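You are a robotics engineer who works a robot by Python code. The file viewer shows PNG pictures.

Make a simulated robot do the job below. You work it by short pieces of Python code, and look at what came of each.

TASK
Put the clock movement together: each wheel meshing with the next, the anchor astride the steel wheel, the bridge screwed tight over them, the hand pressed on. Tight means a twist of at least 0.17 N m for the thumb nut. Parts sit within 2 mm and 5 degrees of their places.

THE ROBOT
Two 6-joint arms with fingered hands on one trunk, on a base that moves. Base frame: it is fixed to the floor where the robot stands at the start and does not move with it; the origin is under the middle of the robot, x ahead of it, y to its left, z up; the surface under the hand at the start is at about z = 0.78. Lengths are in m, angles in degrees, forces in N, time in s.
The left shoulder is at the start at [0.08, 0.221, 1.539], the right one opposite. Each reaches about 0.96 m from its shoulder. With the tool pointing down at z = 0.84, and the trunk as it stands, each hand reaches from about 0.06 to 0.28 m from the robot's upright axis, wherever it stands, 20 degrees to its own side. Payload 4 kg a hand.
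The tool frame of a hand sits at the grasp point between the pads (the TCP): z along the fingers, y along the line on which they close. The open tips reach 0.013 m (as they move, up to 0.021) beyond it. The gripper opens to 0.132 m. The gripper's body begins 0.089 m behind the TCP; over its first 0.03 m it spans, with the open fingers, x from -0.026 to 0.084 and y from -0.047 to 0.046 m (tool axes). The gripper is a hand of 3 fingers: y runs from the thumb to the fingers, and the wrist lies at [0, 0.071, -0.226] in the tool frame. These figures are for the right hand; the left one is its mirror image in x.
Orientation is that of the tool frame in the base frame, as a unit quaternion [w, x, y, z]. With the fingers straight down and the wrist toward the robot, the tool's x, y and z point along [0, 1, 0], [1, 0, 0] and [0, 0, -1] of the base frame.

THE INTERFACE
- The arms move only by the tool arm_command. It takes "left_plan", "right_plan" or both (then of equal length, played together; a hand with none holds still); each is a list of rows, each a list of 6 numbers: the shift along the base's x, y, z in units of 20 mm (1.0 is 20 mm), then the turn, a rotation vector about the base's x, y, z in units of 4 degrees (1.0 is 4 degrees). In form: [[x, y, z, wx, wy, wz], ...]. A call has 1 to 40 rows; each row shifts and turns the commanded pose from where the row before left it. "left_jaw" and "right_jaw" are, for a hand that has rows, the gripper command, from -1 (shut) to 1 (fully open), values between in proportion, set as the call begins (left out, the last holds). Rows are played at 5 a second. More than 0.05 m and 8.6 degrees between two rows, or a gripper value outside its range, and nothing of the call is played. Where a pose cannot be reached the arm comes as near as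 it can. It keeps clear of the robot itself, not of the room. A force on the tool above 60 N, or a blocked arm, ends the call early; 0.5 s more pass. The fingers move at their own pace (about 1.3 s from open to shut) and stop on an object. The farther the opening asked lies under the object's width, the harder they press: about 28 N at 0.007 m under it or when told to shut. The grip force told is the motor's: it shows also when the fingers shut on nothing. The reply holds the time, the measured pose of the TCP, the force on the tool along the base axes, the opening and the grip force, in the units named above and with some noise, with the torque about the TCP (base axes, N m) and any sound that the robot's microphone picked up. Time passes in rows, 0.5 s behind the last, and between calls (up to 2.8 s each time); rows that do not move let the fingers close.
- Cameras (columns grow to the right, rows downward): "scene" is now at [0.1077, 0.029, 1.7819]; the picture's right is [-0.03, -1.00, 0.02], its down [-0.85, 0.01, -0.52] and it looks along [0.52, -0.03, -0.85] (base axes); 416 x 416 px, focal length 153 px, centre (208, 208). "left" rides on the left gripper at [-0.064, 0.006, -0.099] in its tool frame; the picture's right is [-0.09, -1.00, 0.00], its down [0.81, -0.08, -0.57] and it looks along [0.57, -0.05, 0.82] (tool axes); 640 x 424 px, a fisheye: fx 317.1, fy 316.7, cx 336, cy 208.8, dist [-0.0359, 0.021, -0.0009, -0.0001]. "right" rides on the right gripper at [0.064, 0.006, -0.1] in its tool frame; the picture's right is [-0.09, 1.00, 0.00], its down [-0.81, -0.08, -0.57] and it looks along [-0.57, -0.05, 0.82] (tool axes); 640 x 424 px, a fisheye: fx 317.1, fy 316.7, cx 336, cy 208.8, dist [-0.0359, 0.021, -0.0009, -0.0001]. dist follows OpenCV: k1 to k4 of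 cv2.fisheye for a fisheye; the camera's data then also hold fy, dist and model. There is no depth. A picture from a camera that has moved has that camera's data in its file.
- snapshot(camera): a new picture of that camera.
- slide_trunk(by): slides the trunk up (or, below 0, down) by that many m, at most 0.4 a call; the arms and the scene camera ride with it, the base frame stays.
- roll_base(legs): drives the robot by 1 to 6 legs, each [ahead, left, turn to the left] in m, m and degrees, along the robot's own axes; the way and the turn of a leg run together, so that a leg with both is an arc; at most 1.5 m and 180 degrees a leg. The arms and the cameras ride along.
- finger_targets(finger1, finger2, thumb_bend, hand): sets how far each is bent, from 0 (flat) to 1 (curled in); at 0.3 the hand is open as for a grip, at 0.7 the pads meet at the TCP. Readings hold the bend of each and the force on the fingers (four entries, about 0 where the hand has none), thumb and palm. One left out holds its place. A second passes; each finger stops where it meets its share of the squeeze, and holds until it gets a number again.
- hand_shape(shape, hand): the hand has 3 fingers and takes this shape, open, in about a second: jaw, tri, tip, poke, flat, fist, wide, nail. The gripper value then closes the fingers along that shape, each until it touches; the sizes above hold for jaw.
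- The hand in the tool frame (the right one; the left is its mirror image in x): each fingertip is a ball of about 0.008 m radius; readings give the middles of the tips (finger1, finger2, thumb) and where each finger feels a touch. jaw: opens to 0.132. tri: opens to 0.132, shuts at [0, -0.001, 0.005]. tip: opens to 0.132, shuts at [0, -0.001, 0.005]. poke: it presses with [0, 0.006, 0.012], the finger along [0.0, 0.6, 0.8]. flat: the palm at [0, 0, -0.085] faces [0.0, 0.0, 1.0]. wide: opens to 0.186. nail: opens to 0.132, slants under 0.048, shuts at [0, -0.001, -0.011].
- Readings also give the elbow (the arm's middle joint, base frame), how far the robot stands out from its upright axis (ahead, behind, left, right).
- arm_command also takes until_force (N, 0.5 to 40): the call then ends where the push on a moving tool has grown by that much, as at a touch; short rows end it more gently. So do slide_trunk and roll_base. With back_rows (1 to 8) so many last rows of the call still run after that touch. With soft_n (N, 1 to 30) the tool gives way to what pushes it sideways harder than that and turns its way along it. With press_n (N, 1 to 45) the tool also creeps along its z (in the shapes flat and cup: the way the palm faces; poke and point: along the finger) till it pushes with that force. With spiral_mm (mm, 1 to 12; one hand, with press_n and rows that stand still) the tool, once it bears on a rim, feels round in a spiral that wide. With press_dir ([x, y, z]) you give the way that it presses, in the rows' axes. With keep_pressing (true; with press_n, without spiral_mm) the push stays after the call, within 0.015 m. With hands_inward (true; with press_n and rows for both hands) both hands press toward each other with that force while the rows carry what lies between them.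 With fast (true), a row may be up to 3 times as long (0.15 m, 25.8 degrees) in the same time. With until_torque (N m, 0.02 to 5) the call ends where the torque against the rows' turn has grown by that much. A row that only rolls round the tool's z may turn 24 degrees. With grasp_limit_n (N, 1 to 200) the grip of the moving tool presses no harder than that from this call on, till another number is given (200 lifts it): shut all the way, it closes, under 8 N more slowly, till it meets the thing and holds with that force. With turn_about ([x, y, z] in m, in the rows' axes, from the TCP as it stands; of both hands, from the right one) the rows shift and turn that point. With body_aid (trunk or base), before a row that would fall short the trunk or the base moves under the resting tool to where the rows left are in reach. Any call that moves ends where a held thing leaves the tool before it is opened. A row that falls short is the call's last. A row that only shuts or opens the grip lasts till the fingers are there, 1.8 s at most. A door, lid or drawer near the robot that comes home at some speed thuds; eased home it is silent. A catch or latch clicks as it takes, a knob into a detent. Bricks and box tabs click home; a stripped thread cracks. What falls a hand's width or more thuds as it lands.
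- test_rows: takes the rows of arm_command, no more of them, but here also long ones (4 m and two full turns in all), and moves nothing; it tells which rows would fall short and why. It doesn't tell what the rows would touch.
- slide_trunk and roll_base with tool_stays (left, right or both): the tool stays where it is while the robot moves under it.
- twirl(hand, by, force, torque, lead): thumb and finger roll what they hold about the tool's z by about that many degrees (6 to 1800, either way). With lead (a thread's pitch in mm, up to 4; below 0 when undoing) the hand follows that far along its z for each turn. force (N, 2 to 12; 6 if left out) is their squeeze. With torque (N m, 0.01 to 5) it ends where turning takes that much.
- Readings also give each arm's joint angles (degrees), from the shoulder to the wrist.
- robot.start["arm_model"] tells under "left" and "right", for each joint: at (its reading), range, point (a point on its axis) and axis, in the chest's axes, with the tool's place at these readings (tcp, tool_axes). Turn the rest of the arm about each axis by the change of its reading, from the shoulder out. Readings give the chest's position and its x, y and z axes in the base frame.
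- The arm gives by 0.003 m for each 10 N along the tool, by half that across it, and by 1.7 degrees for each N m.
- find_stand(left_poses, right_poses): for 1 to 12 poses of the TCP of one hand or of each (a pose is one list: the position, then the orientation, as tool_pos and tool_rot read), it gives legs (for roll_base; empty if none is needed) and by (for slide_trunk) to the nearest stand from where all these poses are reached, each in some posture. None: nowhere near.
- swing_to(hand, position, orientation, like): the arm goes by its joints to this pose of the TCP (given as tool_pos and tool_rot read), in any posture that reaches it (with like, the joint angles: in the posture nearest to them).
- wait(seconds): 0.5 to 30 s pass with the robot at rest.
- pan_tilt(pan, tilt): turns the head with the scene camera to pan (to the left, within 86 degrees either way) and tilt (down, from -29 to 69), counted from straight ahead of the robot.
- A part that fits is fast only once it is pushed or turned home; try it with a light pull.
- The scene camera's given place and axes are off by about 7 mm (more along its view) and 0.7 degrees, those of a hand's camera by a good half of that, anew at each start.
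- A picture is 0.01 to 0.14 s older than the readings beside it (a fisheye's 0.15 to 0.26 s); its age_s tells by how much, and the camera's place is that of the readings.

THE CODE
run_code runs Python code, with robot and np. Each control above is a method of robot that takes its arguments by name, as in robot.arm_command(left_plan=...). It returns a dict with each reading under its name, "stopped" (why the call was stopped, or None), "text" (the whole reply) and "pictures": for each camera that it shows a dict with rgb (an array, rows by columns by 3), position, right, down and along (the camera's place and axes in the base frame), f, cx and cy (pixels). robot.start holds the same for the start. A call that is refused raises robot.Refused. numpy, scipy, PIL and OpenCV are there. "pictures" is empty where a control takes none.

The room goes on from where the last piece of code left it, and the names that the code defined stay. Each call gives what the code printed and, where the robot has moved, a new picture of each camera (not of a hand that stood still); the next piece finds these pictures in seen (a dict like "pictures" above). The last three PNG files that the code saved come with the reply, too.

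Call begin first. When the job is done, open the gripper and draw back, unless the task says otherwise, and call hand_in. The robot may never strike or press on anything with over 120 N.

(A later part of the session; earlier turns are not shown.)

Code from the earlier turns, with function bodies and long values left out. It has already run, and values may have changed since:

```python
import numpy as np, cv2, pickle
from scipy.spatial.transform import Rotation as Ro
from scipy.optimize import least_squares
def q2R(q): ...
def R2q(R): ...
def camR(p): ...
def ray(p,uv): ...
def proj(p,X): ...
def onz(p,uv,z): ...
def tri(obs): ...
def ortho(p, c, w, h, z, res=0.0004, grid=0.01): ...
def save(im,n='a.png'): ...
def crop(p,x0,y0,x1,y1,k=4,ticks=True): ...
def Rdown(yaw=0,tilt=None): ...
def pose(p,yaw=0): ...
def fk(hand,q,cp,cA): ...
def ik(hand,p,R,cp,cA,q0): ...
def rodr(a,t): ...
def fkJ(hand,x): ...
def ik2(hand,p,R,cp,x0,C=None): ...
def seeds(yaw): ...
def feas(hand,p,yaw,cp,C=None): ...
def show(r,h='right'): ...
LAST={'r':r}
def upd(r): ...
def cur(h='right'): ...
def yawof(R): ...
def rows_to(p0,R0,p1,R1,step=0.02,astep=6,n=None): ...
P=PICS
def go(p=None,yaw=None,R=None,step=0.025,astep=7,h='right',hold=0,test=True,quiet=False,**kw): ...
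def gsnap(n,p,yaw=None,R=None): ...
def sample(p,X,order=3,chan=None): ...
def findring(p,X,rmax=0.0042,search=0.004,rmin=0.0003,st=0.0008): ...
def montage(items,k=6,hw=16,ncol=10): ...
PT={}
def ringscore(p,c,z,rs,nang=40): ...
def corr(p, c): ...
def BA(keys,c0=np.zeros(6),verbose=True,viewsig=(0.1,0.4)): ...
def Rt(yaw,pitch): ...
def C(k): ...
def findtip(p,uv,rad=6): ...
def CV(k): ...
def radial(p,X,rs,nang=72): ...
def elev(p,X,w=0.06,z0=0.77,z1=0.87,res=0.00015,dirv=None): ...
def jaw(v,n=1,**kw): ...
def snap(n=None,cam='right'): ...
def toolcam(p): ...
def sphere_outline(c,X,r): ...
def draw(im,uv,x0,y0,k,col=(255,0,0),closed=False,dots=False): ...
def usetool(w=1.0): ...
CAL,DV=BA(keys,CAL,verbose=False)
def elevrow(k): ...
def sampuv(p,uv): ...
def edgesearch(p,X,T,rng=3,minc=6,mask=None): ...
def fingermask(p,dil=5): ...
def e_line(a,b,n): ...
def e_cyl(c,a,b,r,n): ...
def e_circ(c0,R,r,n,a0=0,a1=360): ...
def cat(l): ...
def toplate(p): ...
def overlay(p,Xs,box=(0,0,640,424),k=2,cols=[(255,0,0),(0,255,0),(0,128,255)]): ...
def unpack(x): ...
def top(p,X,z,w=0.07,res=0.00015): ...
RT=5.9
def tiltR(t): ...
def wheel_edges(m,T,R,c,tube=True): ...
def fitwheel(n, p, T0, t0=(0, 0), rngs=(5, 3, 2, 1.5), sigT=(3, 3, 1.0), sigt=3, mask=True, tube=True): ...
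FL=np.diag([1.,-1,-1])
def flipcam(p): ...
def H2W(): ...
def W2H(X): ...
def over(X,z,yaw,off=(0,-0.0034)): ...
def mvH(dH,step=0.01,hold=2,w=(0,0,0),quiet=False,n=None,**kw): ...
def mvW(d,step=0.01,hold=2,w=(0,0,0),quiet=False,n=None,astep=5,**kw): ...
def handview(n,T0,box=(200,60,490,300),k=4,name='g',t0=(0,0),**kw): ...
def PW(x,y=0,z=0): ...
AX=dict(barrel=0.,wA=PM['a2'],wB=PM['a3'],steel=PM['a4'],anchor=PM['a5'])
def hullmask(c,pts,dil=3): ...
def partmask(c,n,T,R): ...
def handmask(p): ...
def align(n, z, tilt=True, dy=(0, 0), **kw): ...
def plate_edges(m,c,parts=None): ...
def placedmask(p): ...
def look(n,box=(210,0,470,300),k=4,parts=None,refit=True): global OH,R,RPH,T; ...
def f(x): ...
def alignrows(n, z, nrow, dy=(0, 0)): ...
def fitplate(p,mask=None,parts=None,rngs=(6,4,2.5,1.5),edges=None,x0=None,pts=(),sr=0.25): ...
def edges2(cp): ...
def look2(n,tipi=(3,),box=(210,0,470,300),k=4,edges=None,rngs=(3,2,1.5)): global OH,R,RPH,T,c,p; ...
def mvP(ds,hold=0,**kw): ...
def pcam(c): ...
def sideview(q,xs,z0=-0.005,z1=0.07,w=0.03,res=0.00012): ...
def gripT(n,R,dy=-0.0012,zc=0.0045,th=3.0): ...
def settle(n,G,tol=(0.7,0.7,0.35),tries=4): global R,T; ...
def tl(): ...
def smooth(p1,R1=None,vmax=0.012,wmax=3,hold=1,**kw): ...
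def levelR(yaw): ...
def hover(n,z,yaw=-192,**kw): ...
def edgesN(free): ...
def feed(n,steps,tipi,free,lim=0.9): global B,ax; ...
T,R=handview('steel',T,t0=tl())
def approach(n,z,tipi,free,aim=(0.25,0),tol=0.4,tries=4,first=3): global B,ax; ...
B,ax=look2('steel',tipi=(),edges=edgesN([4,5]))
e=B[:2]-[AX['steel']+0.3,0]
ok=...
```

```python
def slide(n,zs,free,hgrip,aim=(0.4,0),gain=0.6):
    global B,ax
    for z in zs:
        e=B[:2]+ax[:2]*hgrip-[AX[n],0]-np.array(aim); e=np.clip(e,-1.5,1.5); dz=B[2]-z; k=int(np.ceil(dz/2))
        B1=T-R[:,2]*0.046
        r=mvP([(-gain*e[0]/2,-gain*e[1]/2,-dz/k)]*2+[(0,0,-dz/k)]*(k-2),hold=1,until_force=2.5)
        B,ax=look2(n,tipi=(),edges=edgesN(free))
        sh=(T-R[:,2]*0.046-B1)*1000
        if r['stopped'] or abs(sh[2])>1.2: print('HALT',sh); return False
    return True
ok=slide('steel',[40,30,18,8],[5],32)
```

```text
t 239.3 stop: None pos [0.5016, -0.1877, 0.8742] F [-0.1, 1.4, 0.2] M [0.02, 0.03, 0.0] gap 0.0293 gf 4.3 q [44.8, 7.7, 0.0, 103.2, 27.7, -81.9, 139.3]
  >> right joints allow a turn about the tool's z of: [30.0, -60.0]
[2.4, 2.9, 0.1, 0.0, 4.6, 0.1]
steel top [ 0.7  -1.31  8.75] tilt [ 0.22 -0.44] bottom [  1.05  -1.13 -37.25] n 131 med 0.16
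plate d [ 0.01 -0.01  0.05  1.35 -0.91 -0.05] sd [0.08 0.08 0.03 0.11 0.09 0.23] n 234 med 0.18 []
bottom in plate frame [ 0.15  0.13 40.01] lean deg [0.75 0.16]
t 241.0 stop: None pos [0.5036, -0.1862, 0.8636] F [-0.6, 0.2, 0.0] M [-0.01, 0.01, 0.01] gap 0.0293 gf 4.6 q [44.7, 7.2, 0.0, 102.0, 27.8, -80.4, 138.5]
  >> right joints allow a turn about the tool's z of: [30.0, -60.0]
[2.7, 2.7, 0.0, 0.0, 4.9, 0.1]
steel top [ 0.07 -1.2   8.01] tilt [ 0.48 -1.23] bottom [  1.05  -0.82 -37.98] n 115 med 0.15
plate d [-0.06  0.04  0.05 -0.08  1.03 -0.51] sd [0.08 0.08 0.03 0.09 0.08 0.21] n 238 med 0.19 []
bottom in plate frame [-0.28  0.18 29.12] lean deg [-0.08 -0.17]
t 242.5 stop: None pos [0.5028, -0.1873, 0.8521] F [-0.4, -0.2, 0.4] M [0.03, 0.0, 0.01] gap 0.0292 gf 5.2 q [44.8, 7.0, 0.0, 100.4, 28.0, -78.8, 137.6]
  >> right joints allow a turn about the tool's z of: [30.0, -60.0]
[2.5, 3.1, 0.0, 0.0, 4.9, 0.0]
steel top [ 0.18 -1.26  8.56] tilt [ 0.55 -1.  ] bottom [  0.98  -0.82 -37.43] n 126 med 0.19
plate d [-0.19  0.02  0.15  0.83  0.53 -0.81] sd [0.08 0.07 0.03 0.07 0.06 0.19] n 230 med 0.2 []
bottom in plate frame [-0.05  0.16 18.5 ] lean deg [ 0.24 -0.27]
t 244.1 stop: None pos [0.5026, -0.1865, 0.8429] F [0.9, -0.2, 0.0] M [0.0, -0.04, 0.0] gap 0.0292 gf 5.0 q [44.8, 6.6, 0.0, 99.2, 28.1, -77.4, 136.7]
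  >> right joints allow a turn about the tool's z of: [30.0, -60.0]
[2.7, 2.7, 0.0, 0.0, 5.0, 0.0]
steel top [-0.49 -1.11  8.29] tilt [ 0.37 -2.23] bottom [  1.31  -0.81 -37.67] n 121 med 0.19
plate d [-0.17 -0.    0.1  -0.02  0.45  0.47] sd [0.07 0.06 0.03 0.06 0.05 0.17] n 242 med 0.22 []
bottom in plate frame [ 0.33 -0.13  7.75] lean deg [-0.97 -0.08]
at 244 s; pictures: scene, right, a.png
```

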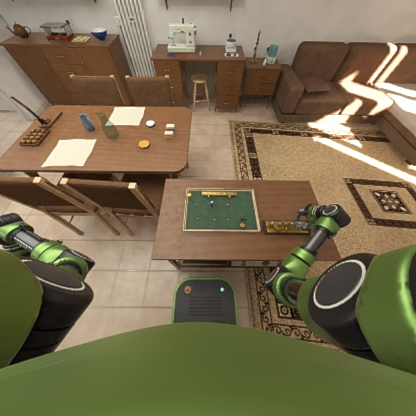

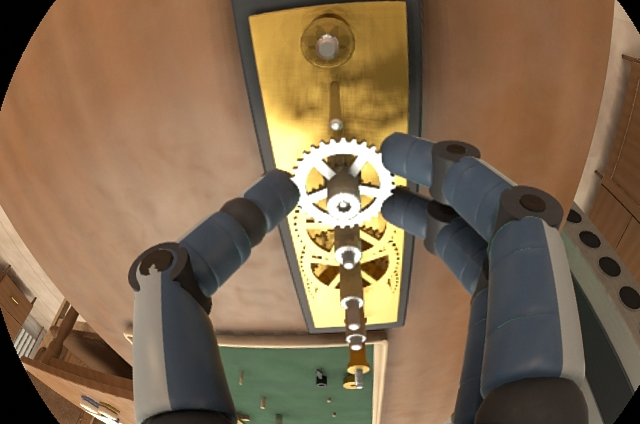

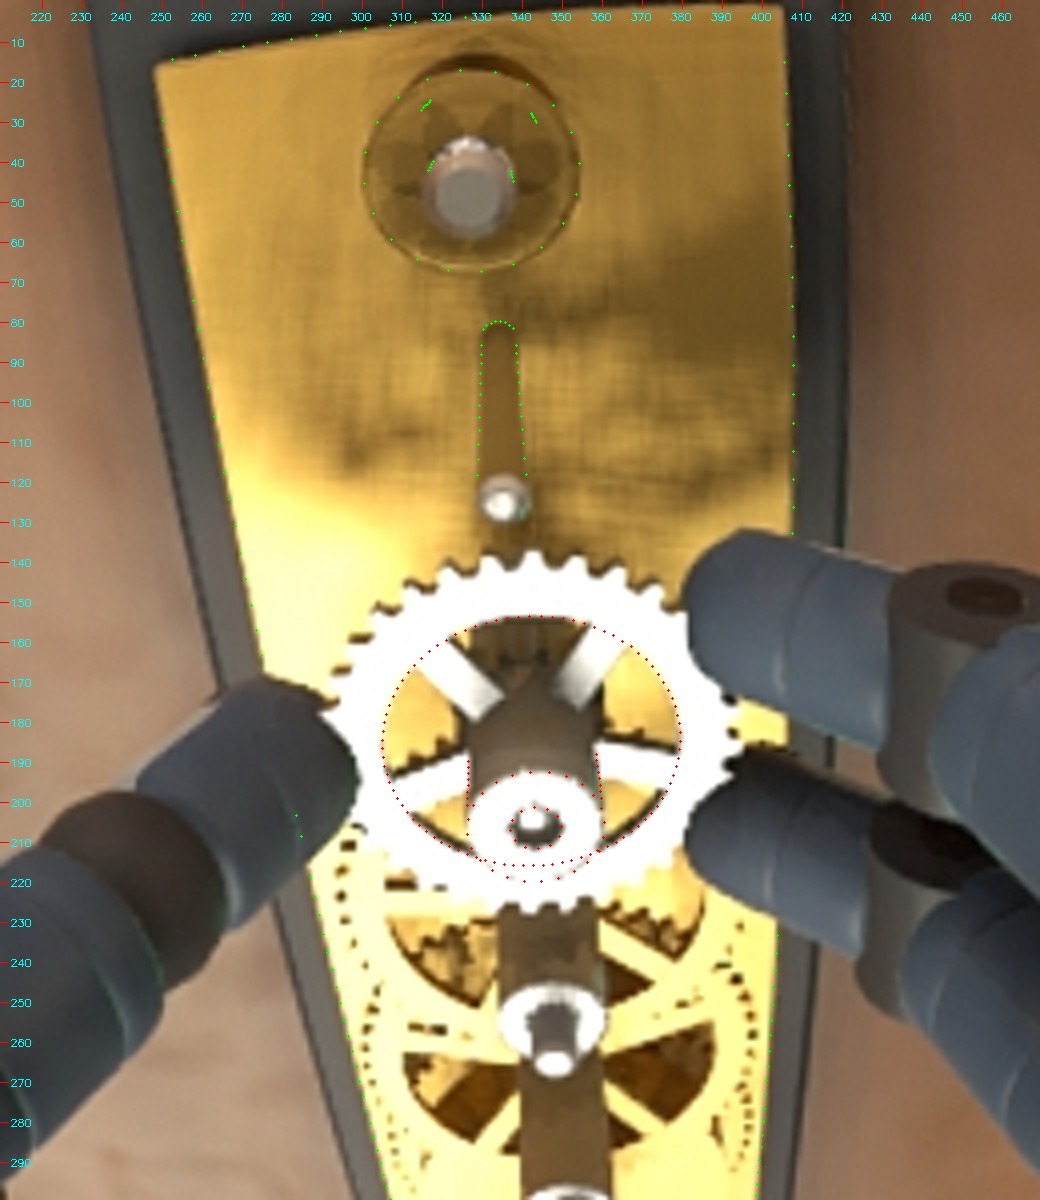

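```python
r=mvP([(0.2,0,-1.3,0),(0,0,-1.2,0),(0,0,-0.55,3),(0,0,-0.55,3),(0,0,-0.55,-3),(0,0,-0.55,-3),(0,0,-0.55,-3),(0,0,-0.55,3)],hold=1,until_force=2.5)
B,ax=look2('steel',tipi=(),edges=edgesN([5]))
```

```text
t 246.2 stop: None pos [0.5022, -0.1863, 0.8362] F [-0.1, 0.8, -0.1] M [-0.04, -0.02, 0.02] gap 0.0289 gf 5.0 q [44.8, 6.5, 0.0, 98.3, 28.2, -76.4, 136.2]
  >> right joints allow a turn about the tool's z of: [30.0, -70.0]
[2.4, 3.1, 0.1, 0.1, 5.0, 0.0]
steel top [-0.43 -1.2   8.45] tilt [ 0.63 -2.12] bottom [  1.27  -0.69 -37.52] n 120 med 0.2
plate d [-0.1  -0.09  0.75 -0.37 -0.22  0.49] sd [0.07 0.06 0.03 0.06 0.04 0.16] n 233 med 0.21 []
bottom in plate frame [0.62 0.23 1.17] lean deg [-1.02 -0.36]
at 246 s; pictures: scene, right, a.png
```

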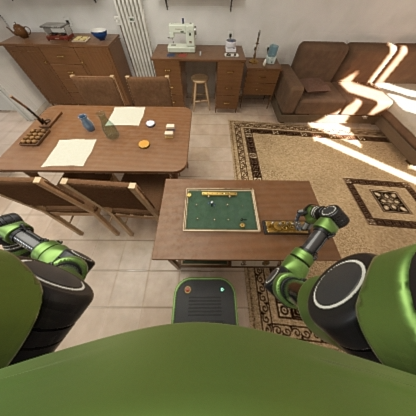

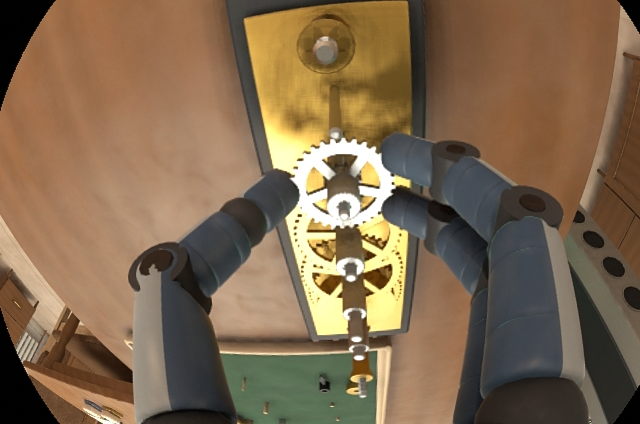

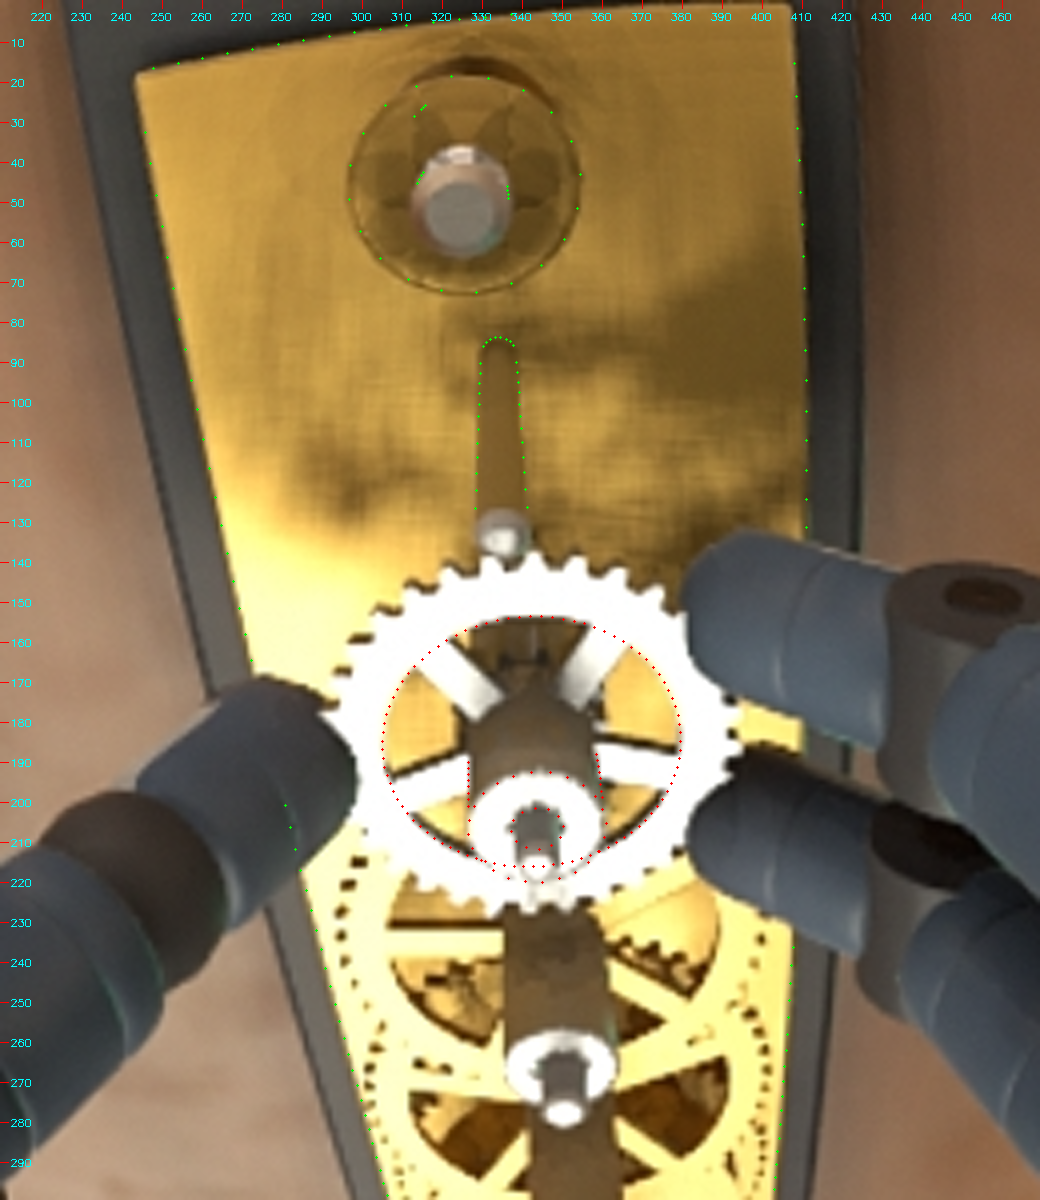

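```python
r=jaw(-0.2,n=3); show(r)
mvW([0,0,0.022],step=0.008)
T=T-[0,0,0.023]
B,ax=look2('steel',tipi=(),edges=edgesN([5]),rngs=(5,3,2,1.5))
PLACED=['barrel','wA','wB','steel']
```

```text
t 247.7 stop: None pos [0.5021, -0.1866, 0.8364] F [-0.4, 0.3, 0.1] M [0.0, -0.02, -0.02] gap 0.0515 gf 0.1 q [44.8, 6.5, 0.0, 98.3, 28.2, -76.4, 136.1]
  >> right joints allow a turn about the tool's z of: [30.0, -70.0]
t 248.9 stop: None pos [0.5021, -0.1863, 0.8578] F [-0.1, 1.0, -0.2] M [-0.01, -0.02, 0.0] gap 0.0515 gf 0.0 q [44.7, 7.0, 0.0, 101.4, 27.8, -79.5, 137.9]
  >> right joints allow a turn about the tool's z of: [30.0, -60.0]
steel top [  0.33  -0.86 -14.75] tilt [-0.26 -2.31] bottom [  2.18  -1.06 -60.71] n 130 med 0.21
plate d [-0.11 -0.    0.11 -0.08 -0.36 -0.21] sd [0.08 0.07 0.03 0.09 0.07 0.19] n 259 med 0.24 []
bottom in plate frame [ 0.92 -0.16  0.28] lean deg [-1.28  0.49]
at 249 s; pictures: scene, right, a.png
```

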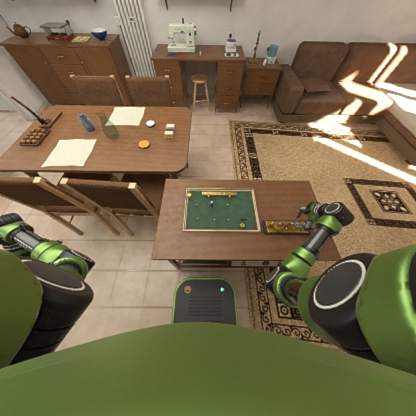

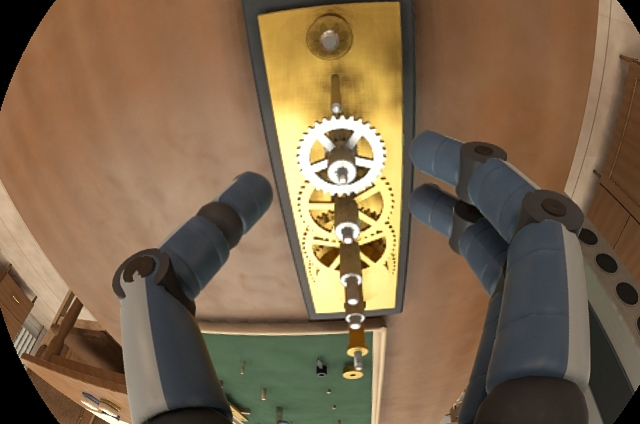

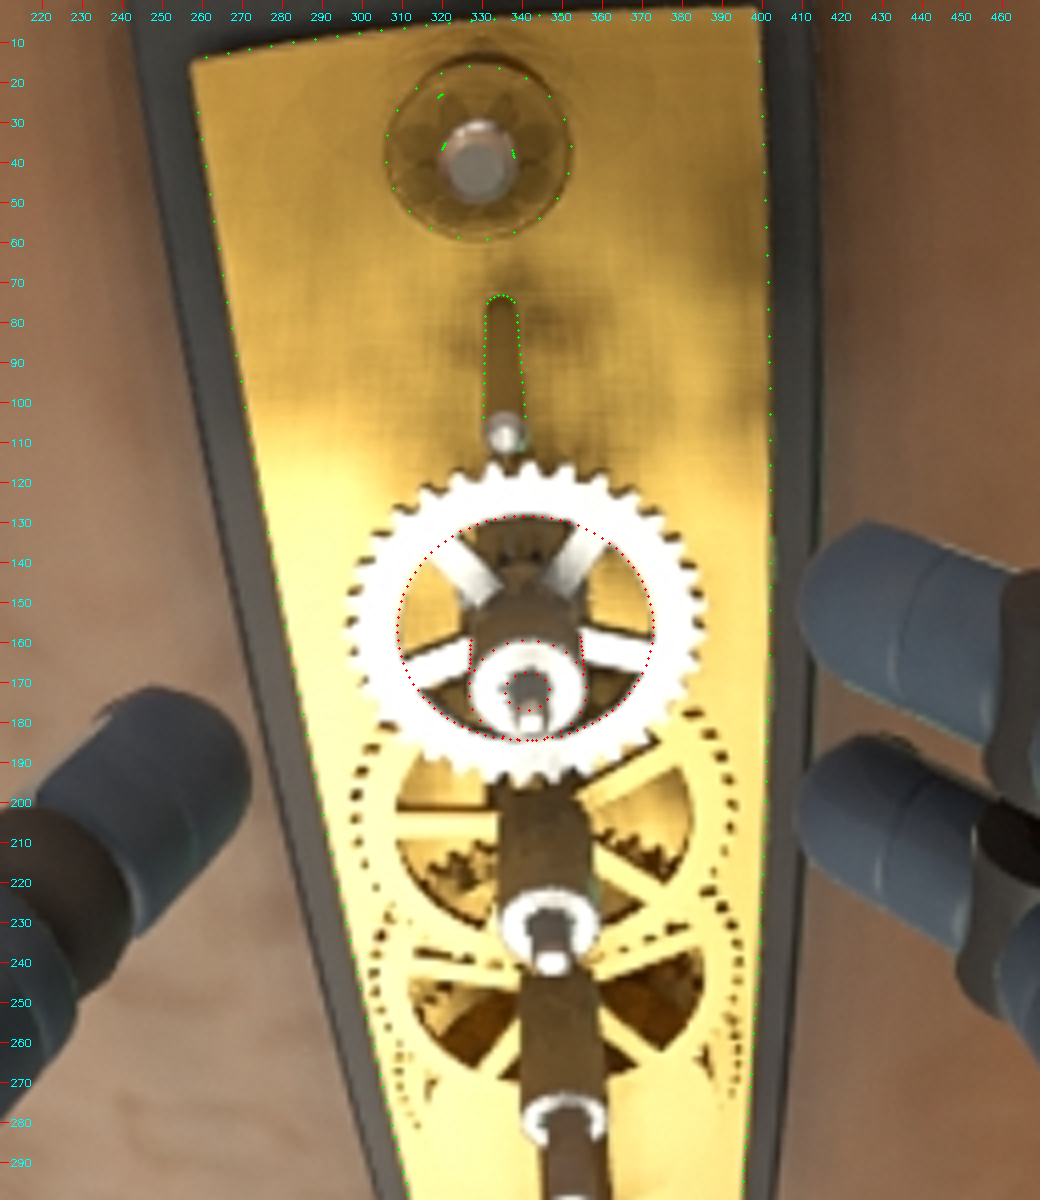

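```python
mvW([0,0,0.04],step=0.015,hold=0)
r=jaw(-0.02,n=1)
go([0.62,0.02,0.90],-160)
Rg=Rdown(-122)@FL@Ro.from_euler('x',-1.2,degrees=True).as_matrix()@FL
go(over(PT['anchor'],0.885,-122,(0.0078,-0.0038)),R=Rg,hold=0)
mvW([0,0,-0.034],step=0.012)
p=snap('an1'); c=flipcam(p)
AN=dict(dz=12.4,p0a=-1.8,p1a=3.1,p1b=23.9,p2a=12.0,p2b=24.5,p3a=15.6,p3b=17.1,p4a=9.4,p4b=20.5,p5a=5.0,rh=2.1)
def anchor_edges(m,T,R,c,lower=True):
    ax=R[:,2]; mm=0.001; L=[e_circ(T,R,RT*mm,24),e_circ(T,R,m['rh']*mm,12)]
    for s_ in(-1,1):
        Q=np.array([[m['p0a'],7],[m['p1a'],m['p1b']],[m['p2a'],m['p2b']],[m['p3a'],m['p3b']],[m['p4a'],m['p4b']],[m['p5a'],6]])*mm
        W=T-ax*m['dz']*mm+np.outer(Q[:,0],R[:,0])+s_*np.outer(Q[:,1],R[:,1])
        for i,n in enumerate((12,7,6,5,10)):
            d=W[i+1]-W[i]; L.append(e_line(W[i]+0.08*d,W[i+1]-0.08*d,n))
    L.append(e_cyl(c,T-ax*0.003,T-ax*0.010,RT*mm,4))
    if lower:
        L.append(e_cyl(c,T-ax*0.02,T-ax*0.044,RT*mm,12))
        w=R.T@(c-T); az=np.degrees(np.arctan2(w[1],w[0])); L.append(e_circ(T-ax*0.046,R,RT*mm,12,az-70,az+70))
    return cat(L)
def Rz(a): return Ro.from_euler('z',a,degrees=True).as_matrix()
cams=[CV('t2'),CV('t3'),CV('t7'),CV('t1'),corr(P['an1'],CAL)]
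nm=list(AN); x=np.r_[[AN[k] for k in nm],0,0,148,np.zeros(3*len(cams))]; k0=len(nm)
uv,Y,_=findring(cams[-1],PT['anchor'],search=0.003,rmin=0.0012,rmax=0.0066); x[-3:]=(Y-PT['anchor'])*1000; xp=x.copy()
def gen(x,i): return anchor_edges(dict(zip(nm,x[:k0])),PT['anchor']+x[k0+3+3*i:k0+6+3*i]/1000,tiltR(x[k0:k0+2])@Rz(x[k0+2]),cams[i]['position'])
for rng in (3,2,1.5):
    E=[edgesearch(c_,*gen(x,i),rng=rng) for i,c_ in enumerate(cams)]
    def f(x): return np.r_[np.concatenate([((proj(c_,gen(x,i)[0])-E[i][0])*E[i][1]).sum(1)*E[i][2]/0.4 for i,c_ in enumerate(cams)]),(x-xp)[k0+3:]/0.4,(x-xp)[:k0]/1.0]
    r=least_squares(f,x,loss='cauchy',f_scale=1.5,max_nfev=15); x=r.x
AN=dict(zip(nm,x[:k0])); print({k:round(float(v),2) for k,v in AN.items()},x[k0:].round(2))
save(overlay(cams[-1],[gen(x,4)[0]],(260,90,430,220),7))
```

```text
t 250.0 stop: None pos [0.5011, -0.1864, 0.8957] F [-0.1, -0.3, -0.7] M [0.0, 0.02, -0.03] gap 0.0515 gf 0.0 q [44.8, 8.5, 0.0, 106.2, 27.4, -85.2, 140.8]
  >> right joints allow a turn about the tool's z of: [30.0, -50.0]
t 253.3 stop: None pos [0.6222, 0.0205, 0.9014] F [0.6, 0.5, 0.3] M [-0.03, 0.03, -0.01] gap 0.064 gf 0.0 q [15.1, 5.4, 0.0, 110.9, 28.1, -86.9, 139.3]
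  >> right joints allow a turn about the tool's z of: [30.0, -50.0]
t 256.0 stop: None pos [0.7345, 0.2525, 0.8838] F [-0.2, -0.5, -0.3] M [-0.02, 0.0, -0.05] gap 0.064 gf 0.1 q [-14.2, 19.5, 0.0, 89.3, 31.2, -85.0, 128.5]
  >> right joints allow a turn about the tool's z of: [40.0, -50.0]
t 257.1 stop: None pos [0.732, 0.2518, 0.8504] F [-0.4, -0.3, 0.3] M [-0.03, -0.02, -0.01] gap 0.064 gf 0.1 q [-14.1, 18.3, 0.0, 85.1, 31.6, -80.3, 125.6]
  >> right joints allow a turn about the tool's z of: [40.0, -60.0]
{'dz': 12.11, 'p0a': -2.21, 'p1a': 3.15, 'p1b': 23.82, 'p2a': 10.44, 'p2b': 24.44, 'p3a': 15.7, 'p3b': 16.58, 'p4a': 8.49, 'p4b': 20.01, 'p5a': 4.55, 'rh': 2.14} [  0.21   0.24 147.71  -0.25  -0.04  -0.89  -0.13   0.08  -0.25   0.07  -0.36   0.29   0.28   0.66  -0.17  -0.06  -0.33  -0.14]
at 257 s; pictures: scene, right, a.png
```

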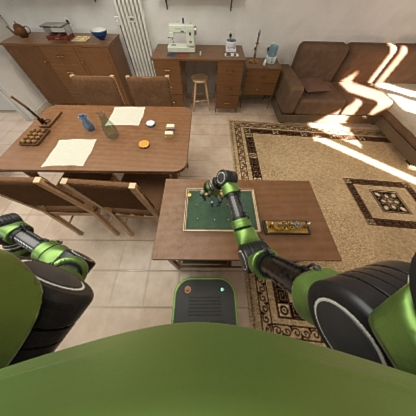

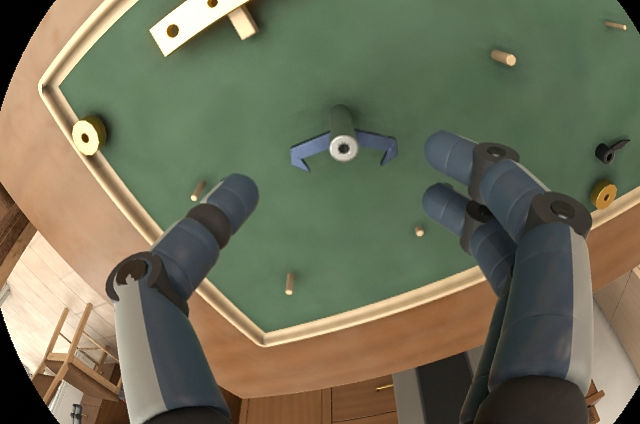

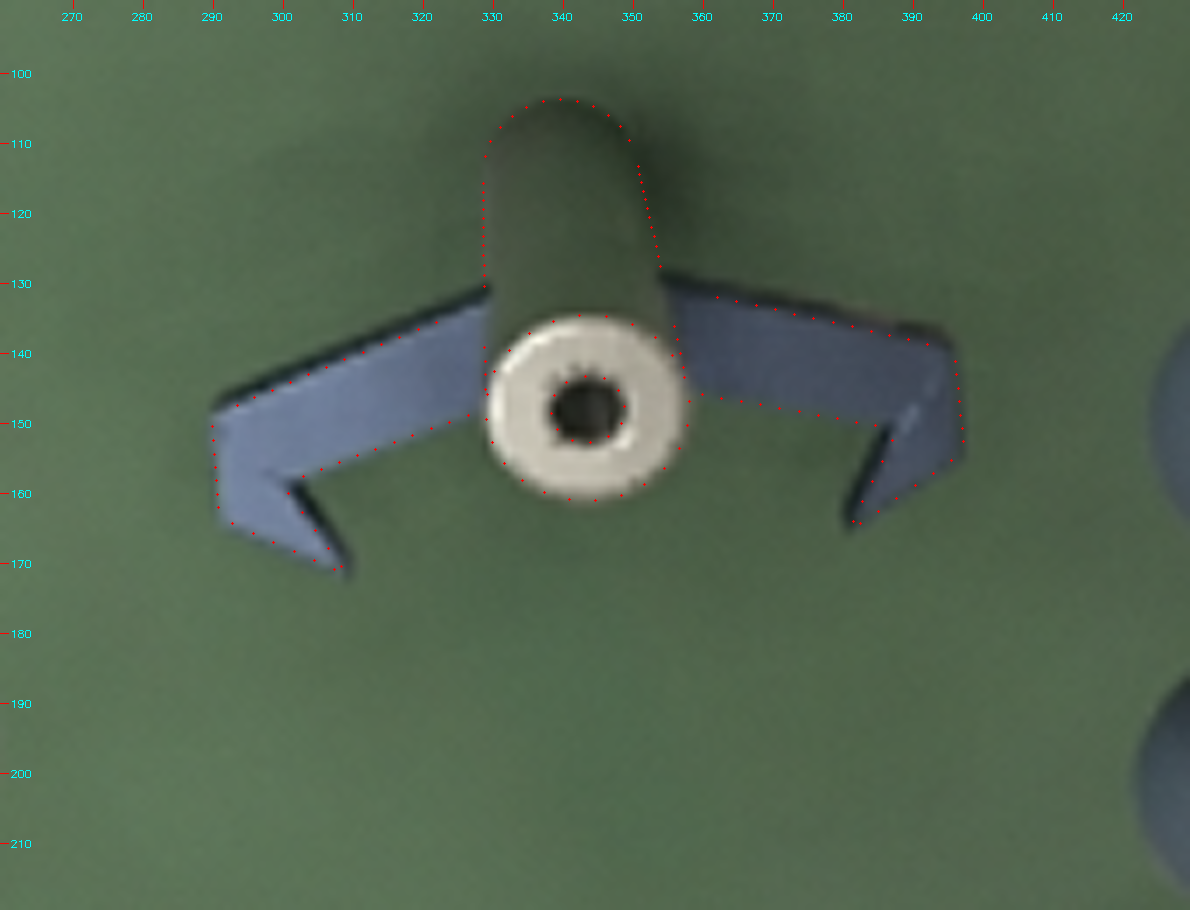

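```python
def fitanchor(p,T0,R0,rngs=(4,3,2,1.5),sigT=(3,3,1.5),sigt=3):
    c=flipcam(p); x=np.zeros(6); mk=fingermask2(p)
    def pose(x): return T0+x[:3]/1000,Ro.from_rotvec(np.radians(x[3:])).as_matrix()@R0
    gen=lambda x: anchor_edges(AN,*pose(x),c['position'])
    for rng in rngs:
        E=edgesearch(c,*gen(x),rng=rng,mask=mk)
        f=lambda x: np.r_[((proj(c,gen(x)[0])-E[0])*E[1]).sum(1)*E[2]/0.4,x[:3]/sigT,x[3:]/sigt]
        r=least_squares(f,x,loss='cauchy',f_scale=1.5,max_nfev=20); x=r.x
    T,R=pose(x); B=T-R[:,2]*0.046
    print('anchor top',(T*1000).round(2),'lean',np.degrees(R[:2,2]).round(2),'az',round(np.degrees(np.arctan2(R[1,0],R[0,0]))%360,1),'bottom',(B*1000).round(2),'n',E[2].sum(),'med',round(np.median(np.abs(r.fun[:-6][E[2]]))*0.4,2))
    return T,R,gen(x)[0][E[2]],c
def fingermask2(p):
    c=flipcam(p); m=np.zeros(p['rgb'].shape[:2],np.uint8)
    for Y in p['tips']:
        Y=FL@Y; s_=np.sign(Y[1]); pts=np.vstack([sphere_outline(c,Y,0.008),sphere_outline(c,Y+[0,s_*0.025,0.015],0.011)])
        cv2.fillConvexPoly(m,cv2.convexHull(pts.round().astype(np.int32)),1)
    return cv2.dilate(m,np.ones((5,5),np.uint8))>0
def aview(T0,R0,box=(230,100,460,260),k=5):
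    global T,R,p,c
    p=snap('g'); T,R,X,c=fitanchor(p,T0,R0)
    im=overlay(c,[X],box,k)
    for Y in p['tips']: draw(im,sphere_outline(c,FL@Y,0.008),box[0],box[1],k,(0,255,0))
    save(im)
aview(W2H(PT['anchor']),H2W()[1].T@Rz(147.7))
def gripA(): return np.array([0,-0.0038,-0.0047])-R[:,0]*0.0073+R[:,2]*(AN['dz']+1.5)/1000
G=gripA(); mvH(T-G+[0,0,0.008],step=0.008); aview(G-[0,0,0.008],R)
G=gripA(); mvH(T-G,step=0.004); aview(G,R)
for i in range(4):
    e=(T-G)*1000
    if abs(e[0])<0.5 and abs(e[1])<0.8 and abs(e[2])<0.35: break
    mvH((T-G)*0.7,quiet=True); aview(G,R)
print(G)
```

```text
anchor top [  8.31  -2.44 -20.65] lean [ 0.02 -1.36] az 179.8 bottom [  8.29  -1.35 -66.63] n 151 med 0.2
t 258.3 stop: None pos [0.7359, 0.2516, 0.8302] F [0.6, 0.3, -0.1] M [0.0, 0.01, 0.0] gap 0.064 gf 0.2 q [-14.2, 18.4, 0.0, 81.4, 32.0, -77.2, 123.7]
  >> right joints allow a turn about the tool's z of: [40.0, -70.0]
anchor top [ 6.7  -4.25  2.06] lean [ 0.25 -1.33] az 179.8 bottom [  6.5   -3.18 -43.93] n 144 med 0.24
t 259.1 stop: None pos [0.7364, 0.2518, 0.8229] F [0.8, -0.3, -0.7] M [0.01, -0.05, 0.0] gap 0.064 gf 0.1 q [-14.1, 18.3, 0.0, 80.5, 32.1, -76.4, 123.1]
  >> right joints allow a turn about the tool's z of: [40.0, -70.0]
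anchor top [ 7.18 -4.2   9.19] lean [ 0.33 -1.25] az 179.9 bottom [  6.91  -3.2  -36.8 ] n 152 med 0.27
[ 0.0074 -0.0041  0.0089]
at 259 s; pictures: scene, right, a.png
```

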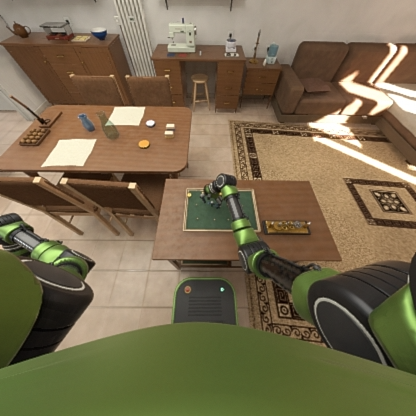

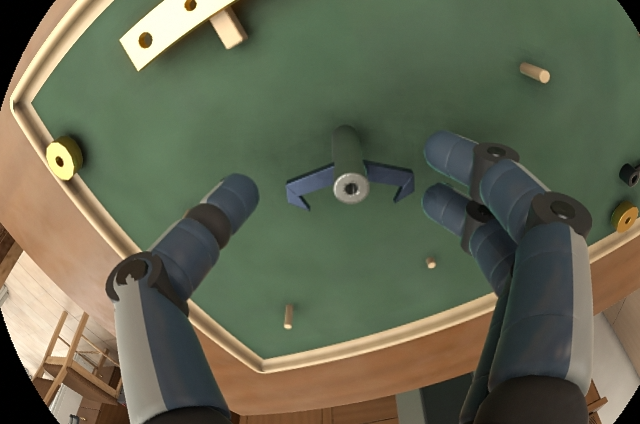

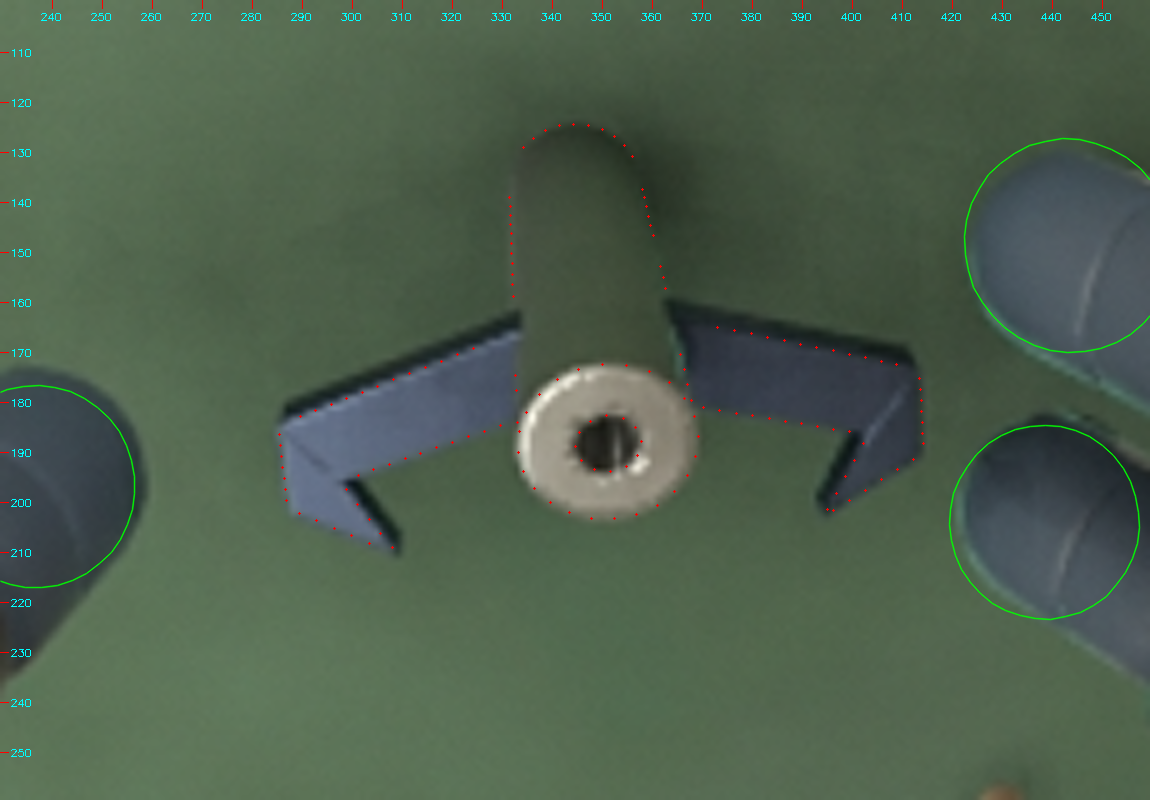

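```python
r=jaw(-0.47,n=4,grasp_limit_n=3); show(r); print(r['right_fingertips'],r['right_finger forces'])
aview(T,R)
def tipsA():
    Cw=T-R[:,2]*(AN['dz']+1.5)/1000; print('tips in anchor frame',[(R.T@(FL@np.array(Y)-Cw)*1000).round(1) for Y in LAST['r']['right_fingertips']],LAST['r']['right_finger forces'])
tipsA()
```

```text
t 260.7 stop: None pos [0.7364, 0.2517, 0.8228] F [-0.7, 0.5, 0.4] M [-0.01, -0.01, 0.01] gap 0.0395 gf 3.5 q [-14.1, 18.3, 0.0, 80.5, 32.1, -76.3, 123.1]
  >> right joints allow a turn about the tool's z of: [40.0, -70.0]
[[0.0127, 0.0272, 0.0058], [-0.0122, 0.0278, 0.0051], [0.0002, -0.029, 0.0035]] [1.2, 2.0, 0.0, 0.0, 2.8, 0.0]
anchor top [ 7.55 -3.84  9.19] lean [ 0.71 -0.52] az 179.9 bottom [  6.98  -3.42 -36.8 ] n 126 med 0.25
tips in anchor frame [array([-5.4, 23.5, -1.1]), array([19.5, 24.1, -0.7]), array([  7.2, -32.7,   0.5])] [1.2, 2.0, 0.0, 0.0, 2.8, 0.0]
at 261 s; pictures: scene, right, a.png
```

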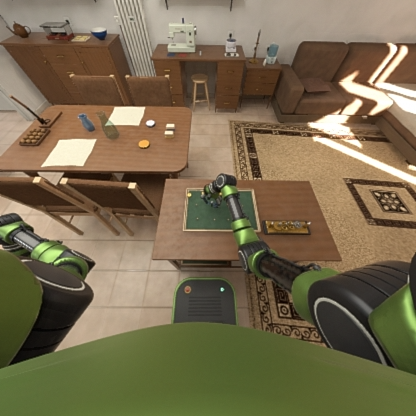

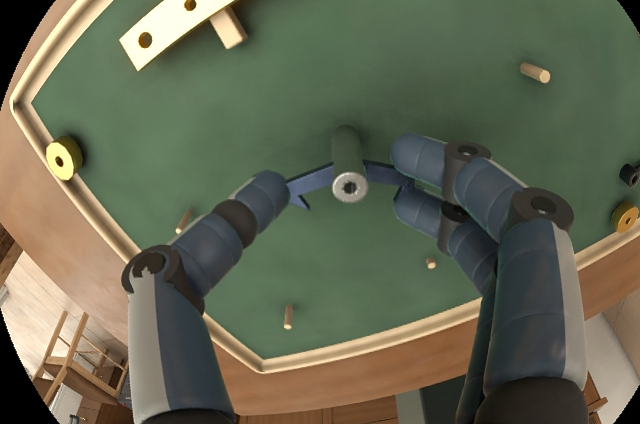

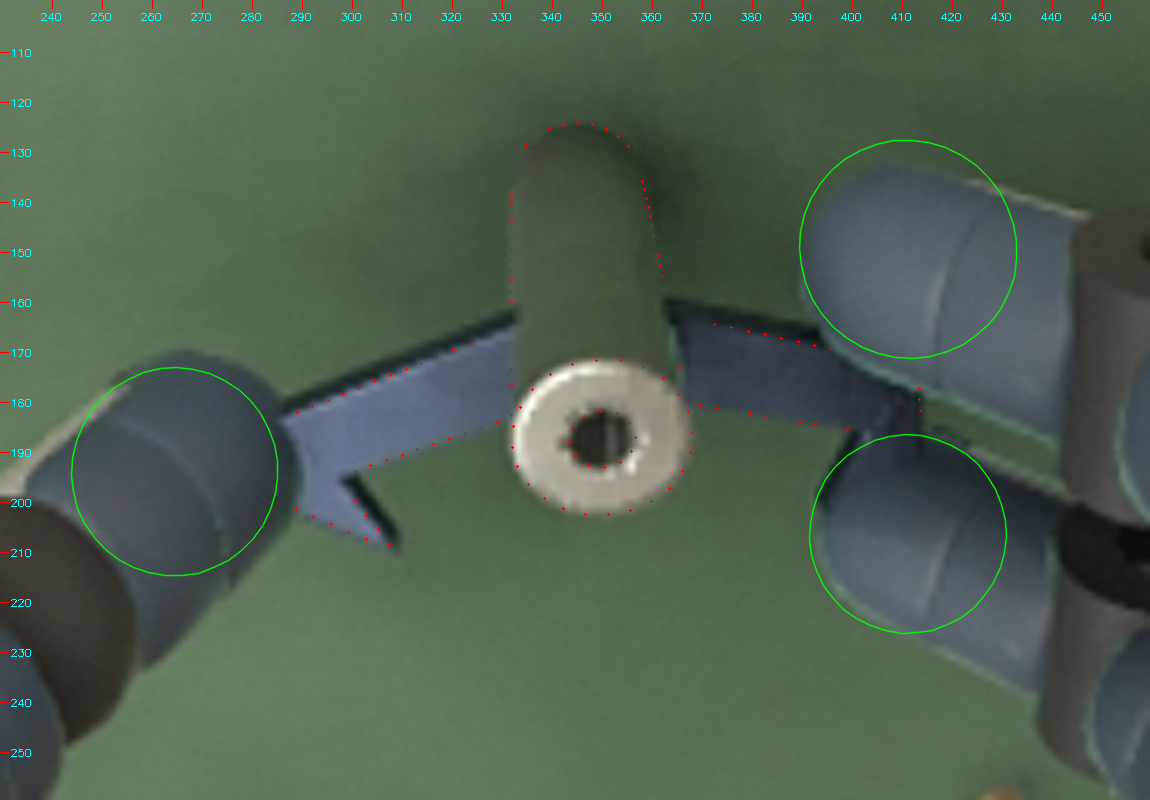

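```python
mvW([0,0,0.006],step=0.002,hold=2); aview(T,R); tipsA()
if abs(T[2]-0.0092)<0.0012:
    mvW([0,0,0.016],step=0.003,hold=2); aview(T,R); tipsA()
```

```text
t 261.9 stop: None pos [0.7342, 0.2517, 0.8285] F [0.0, 0.2, -0.7] M [0.0, -0.01, -0.01] gap 0.0395 gf 2.8 q [-14.2, 18.3, 0.0, 81.5, 32.0, -77.2, 123.7]
  >> right joints allow a turn about the tool's z of: [40.0, -70.0]
anchor top [ 7.7  -3.9   9.32] lean [ 0.81 -0.64] az 179.8 bottom [  7.05  -3.38 -36.68] n 111 med 0.24
tips in anchor frame [array([-5.3, 23.5, -1.2]), array([19.6, 24.1, -0.8]), array([  7.4, -32.7,   0.3])] [1.2, 2.0, 0.1, 0.0, 2.6, 0.0]
t 263.5 stop: None pos [0.7347, 0.2522, 0.8449] F [0.3, -0.4, -0.8] M [0.02, 0.01, -0.01] gap 0.0395 gf 3.3 q [-14.1, 18.5, 0.0, 83.8, 31.7, -79.4, 125.0]
  >> right joints allow a turn about the tool's z of: [40.0, -60.0]
anchor top [ 7.48 -3.85  8.85] lean [ 1.15 -0.24] az 180.0 bottom [  6.56  -3.66 -37.14] n 119 med 0.25
tips in anchor frame [array([-5.5, 23.4, -0.8]), array([19.4, 24. , -0.6]), array([  7. , -32.8,   1. ])] [1.3, 2.0, 0.1, 0.1, 2.7, 0.0]
at 264 s; pictures: scene, right, a.png
```

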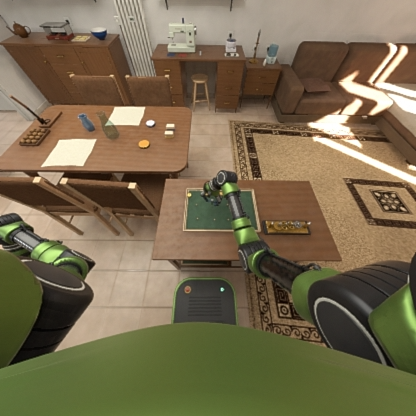

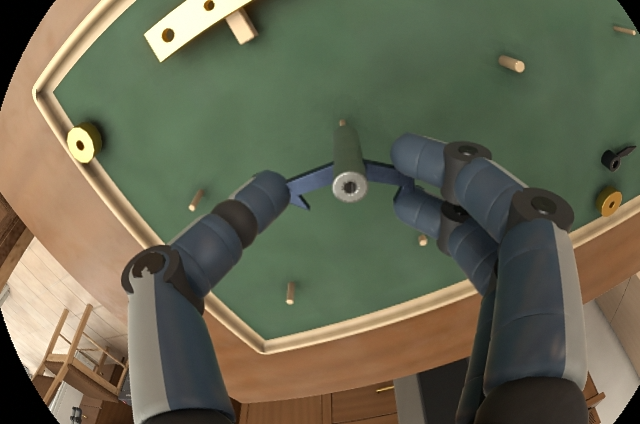

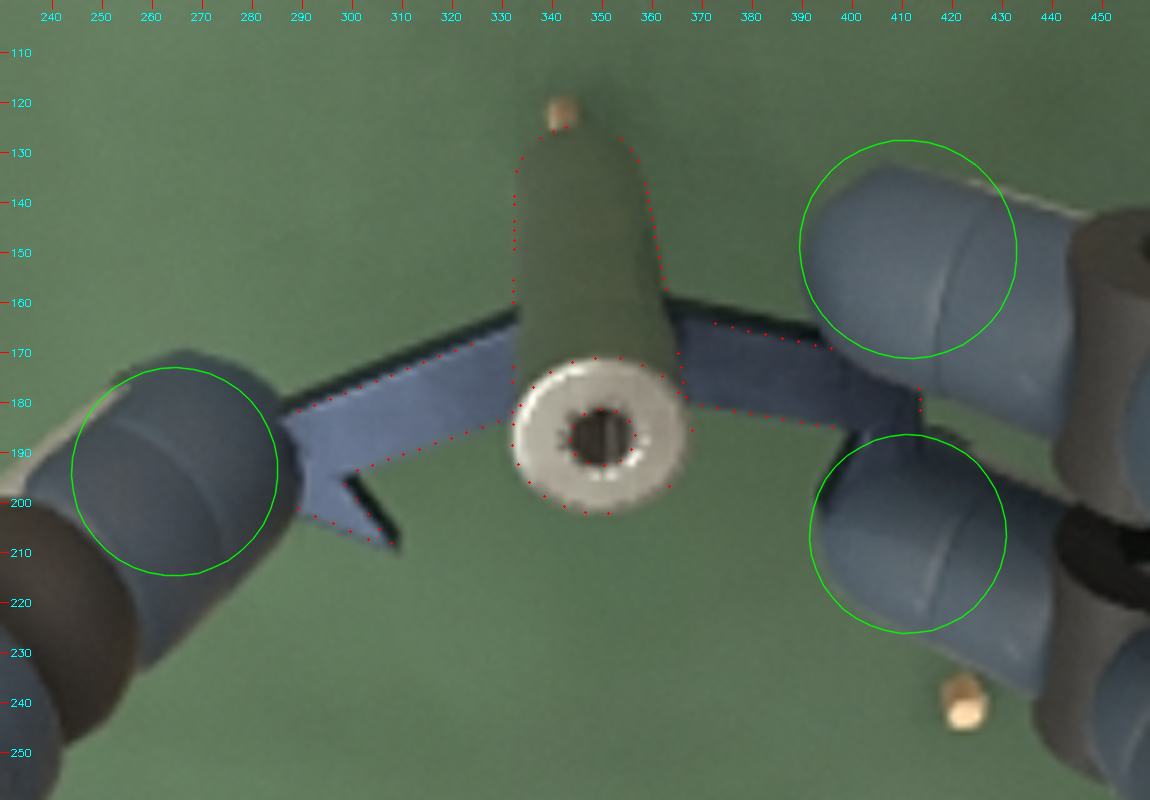

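```python
smooth(cur()[0]+[0,0,0.015],vmax=0.006)
smooth([0.67,0.09,0.862],Rdown(-150),vmax=0.009,wmax=2); aview(T,R); tipsA()
if abs(T[2]-0.009)<0.0015 and np.degrees(np.hypot(*R[:2,2]))<5:
    smooth([0.60,-0.17,0.885],Rdown(-180),vmax=0.010,wmax=2); aview(T,R); tipsA()
```

```text
t 264.6 stop: None pos [0.7335, 0.253, 0.8583] F [0.1, 0.5, -0.6] M [0.01, 0.04, -0.01] gap 0.0395 gf 2.6 q [-14.2, 18.8, 0.0, 85.9, 31.5, -81.4, 126.3]
  >> right joints allow a turn about the tool's z of: [40.0, -60.0]
t 270.6 stop: None pos [0.6709, 0.0891, 0.8628] F [0.0, 0.0, -0.5] M [-0.02, 0.01, -0.04] gap 0.0395 gf 3.0 q [4.9, 8.2, 0.0, 100.8, 28.4, -80.6, 135.6]
  >> right joints allow a turn about the tool's z of: [30.0, -60.0]
anchor top [ 7.53 -3.94  8.96] lean [ 1.16 -0.38] az 180.1 bottom [  6.6   -3.64 -37.03] n 124 med 0.21
tips in anchor frame [array([-5.4, 23.4, -0.9]), array([19.5, 23.9, -0.7]), array([  7. , -32.9,   0.8])] [1.4, 2.0, 0.0, 0.0, 2.6, 0.0]
t 278.3 stop: None pos [0.6006, -0.1714, 0.8856] F [0.1, -0.4, 0.2] M [0.03, 0.02, -0.01] gap 0.0395 gf 2.9 q [34.8, 16.3, 0.0, 93.6, 28.1, -80.9, 136.5]
  >> right joints allow a turn about the tool's z of: [30.0, -60.0]
anchor top [ 7.03 -3.94  8.16] lean [ 0.96 -0.47] az 180.0 bottom [  6.25  -3.56 -37.84] n 131 med 0.15
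tips in anchor frame [array([-5.9, 23.4, -0.1]), array([19. , 24. ,  0.2]), array([  6.6, -32.8,   1.6])] [1.3, 2.0, 0.1, 0.0, 2.6, 0.1]
at 278 s; pictures: scene, right, a.png
```

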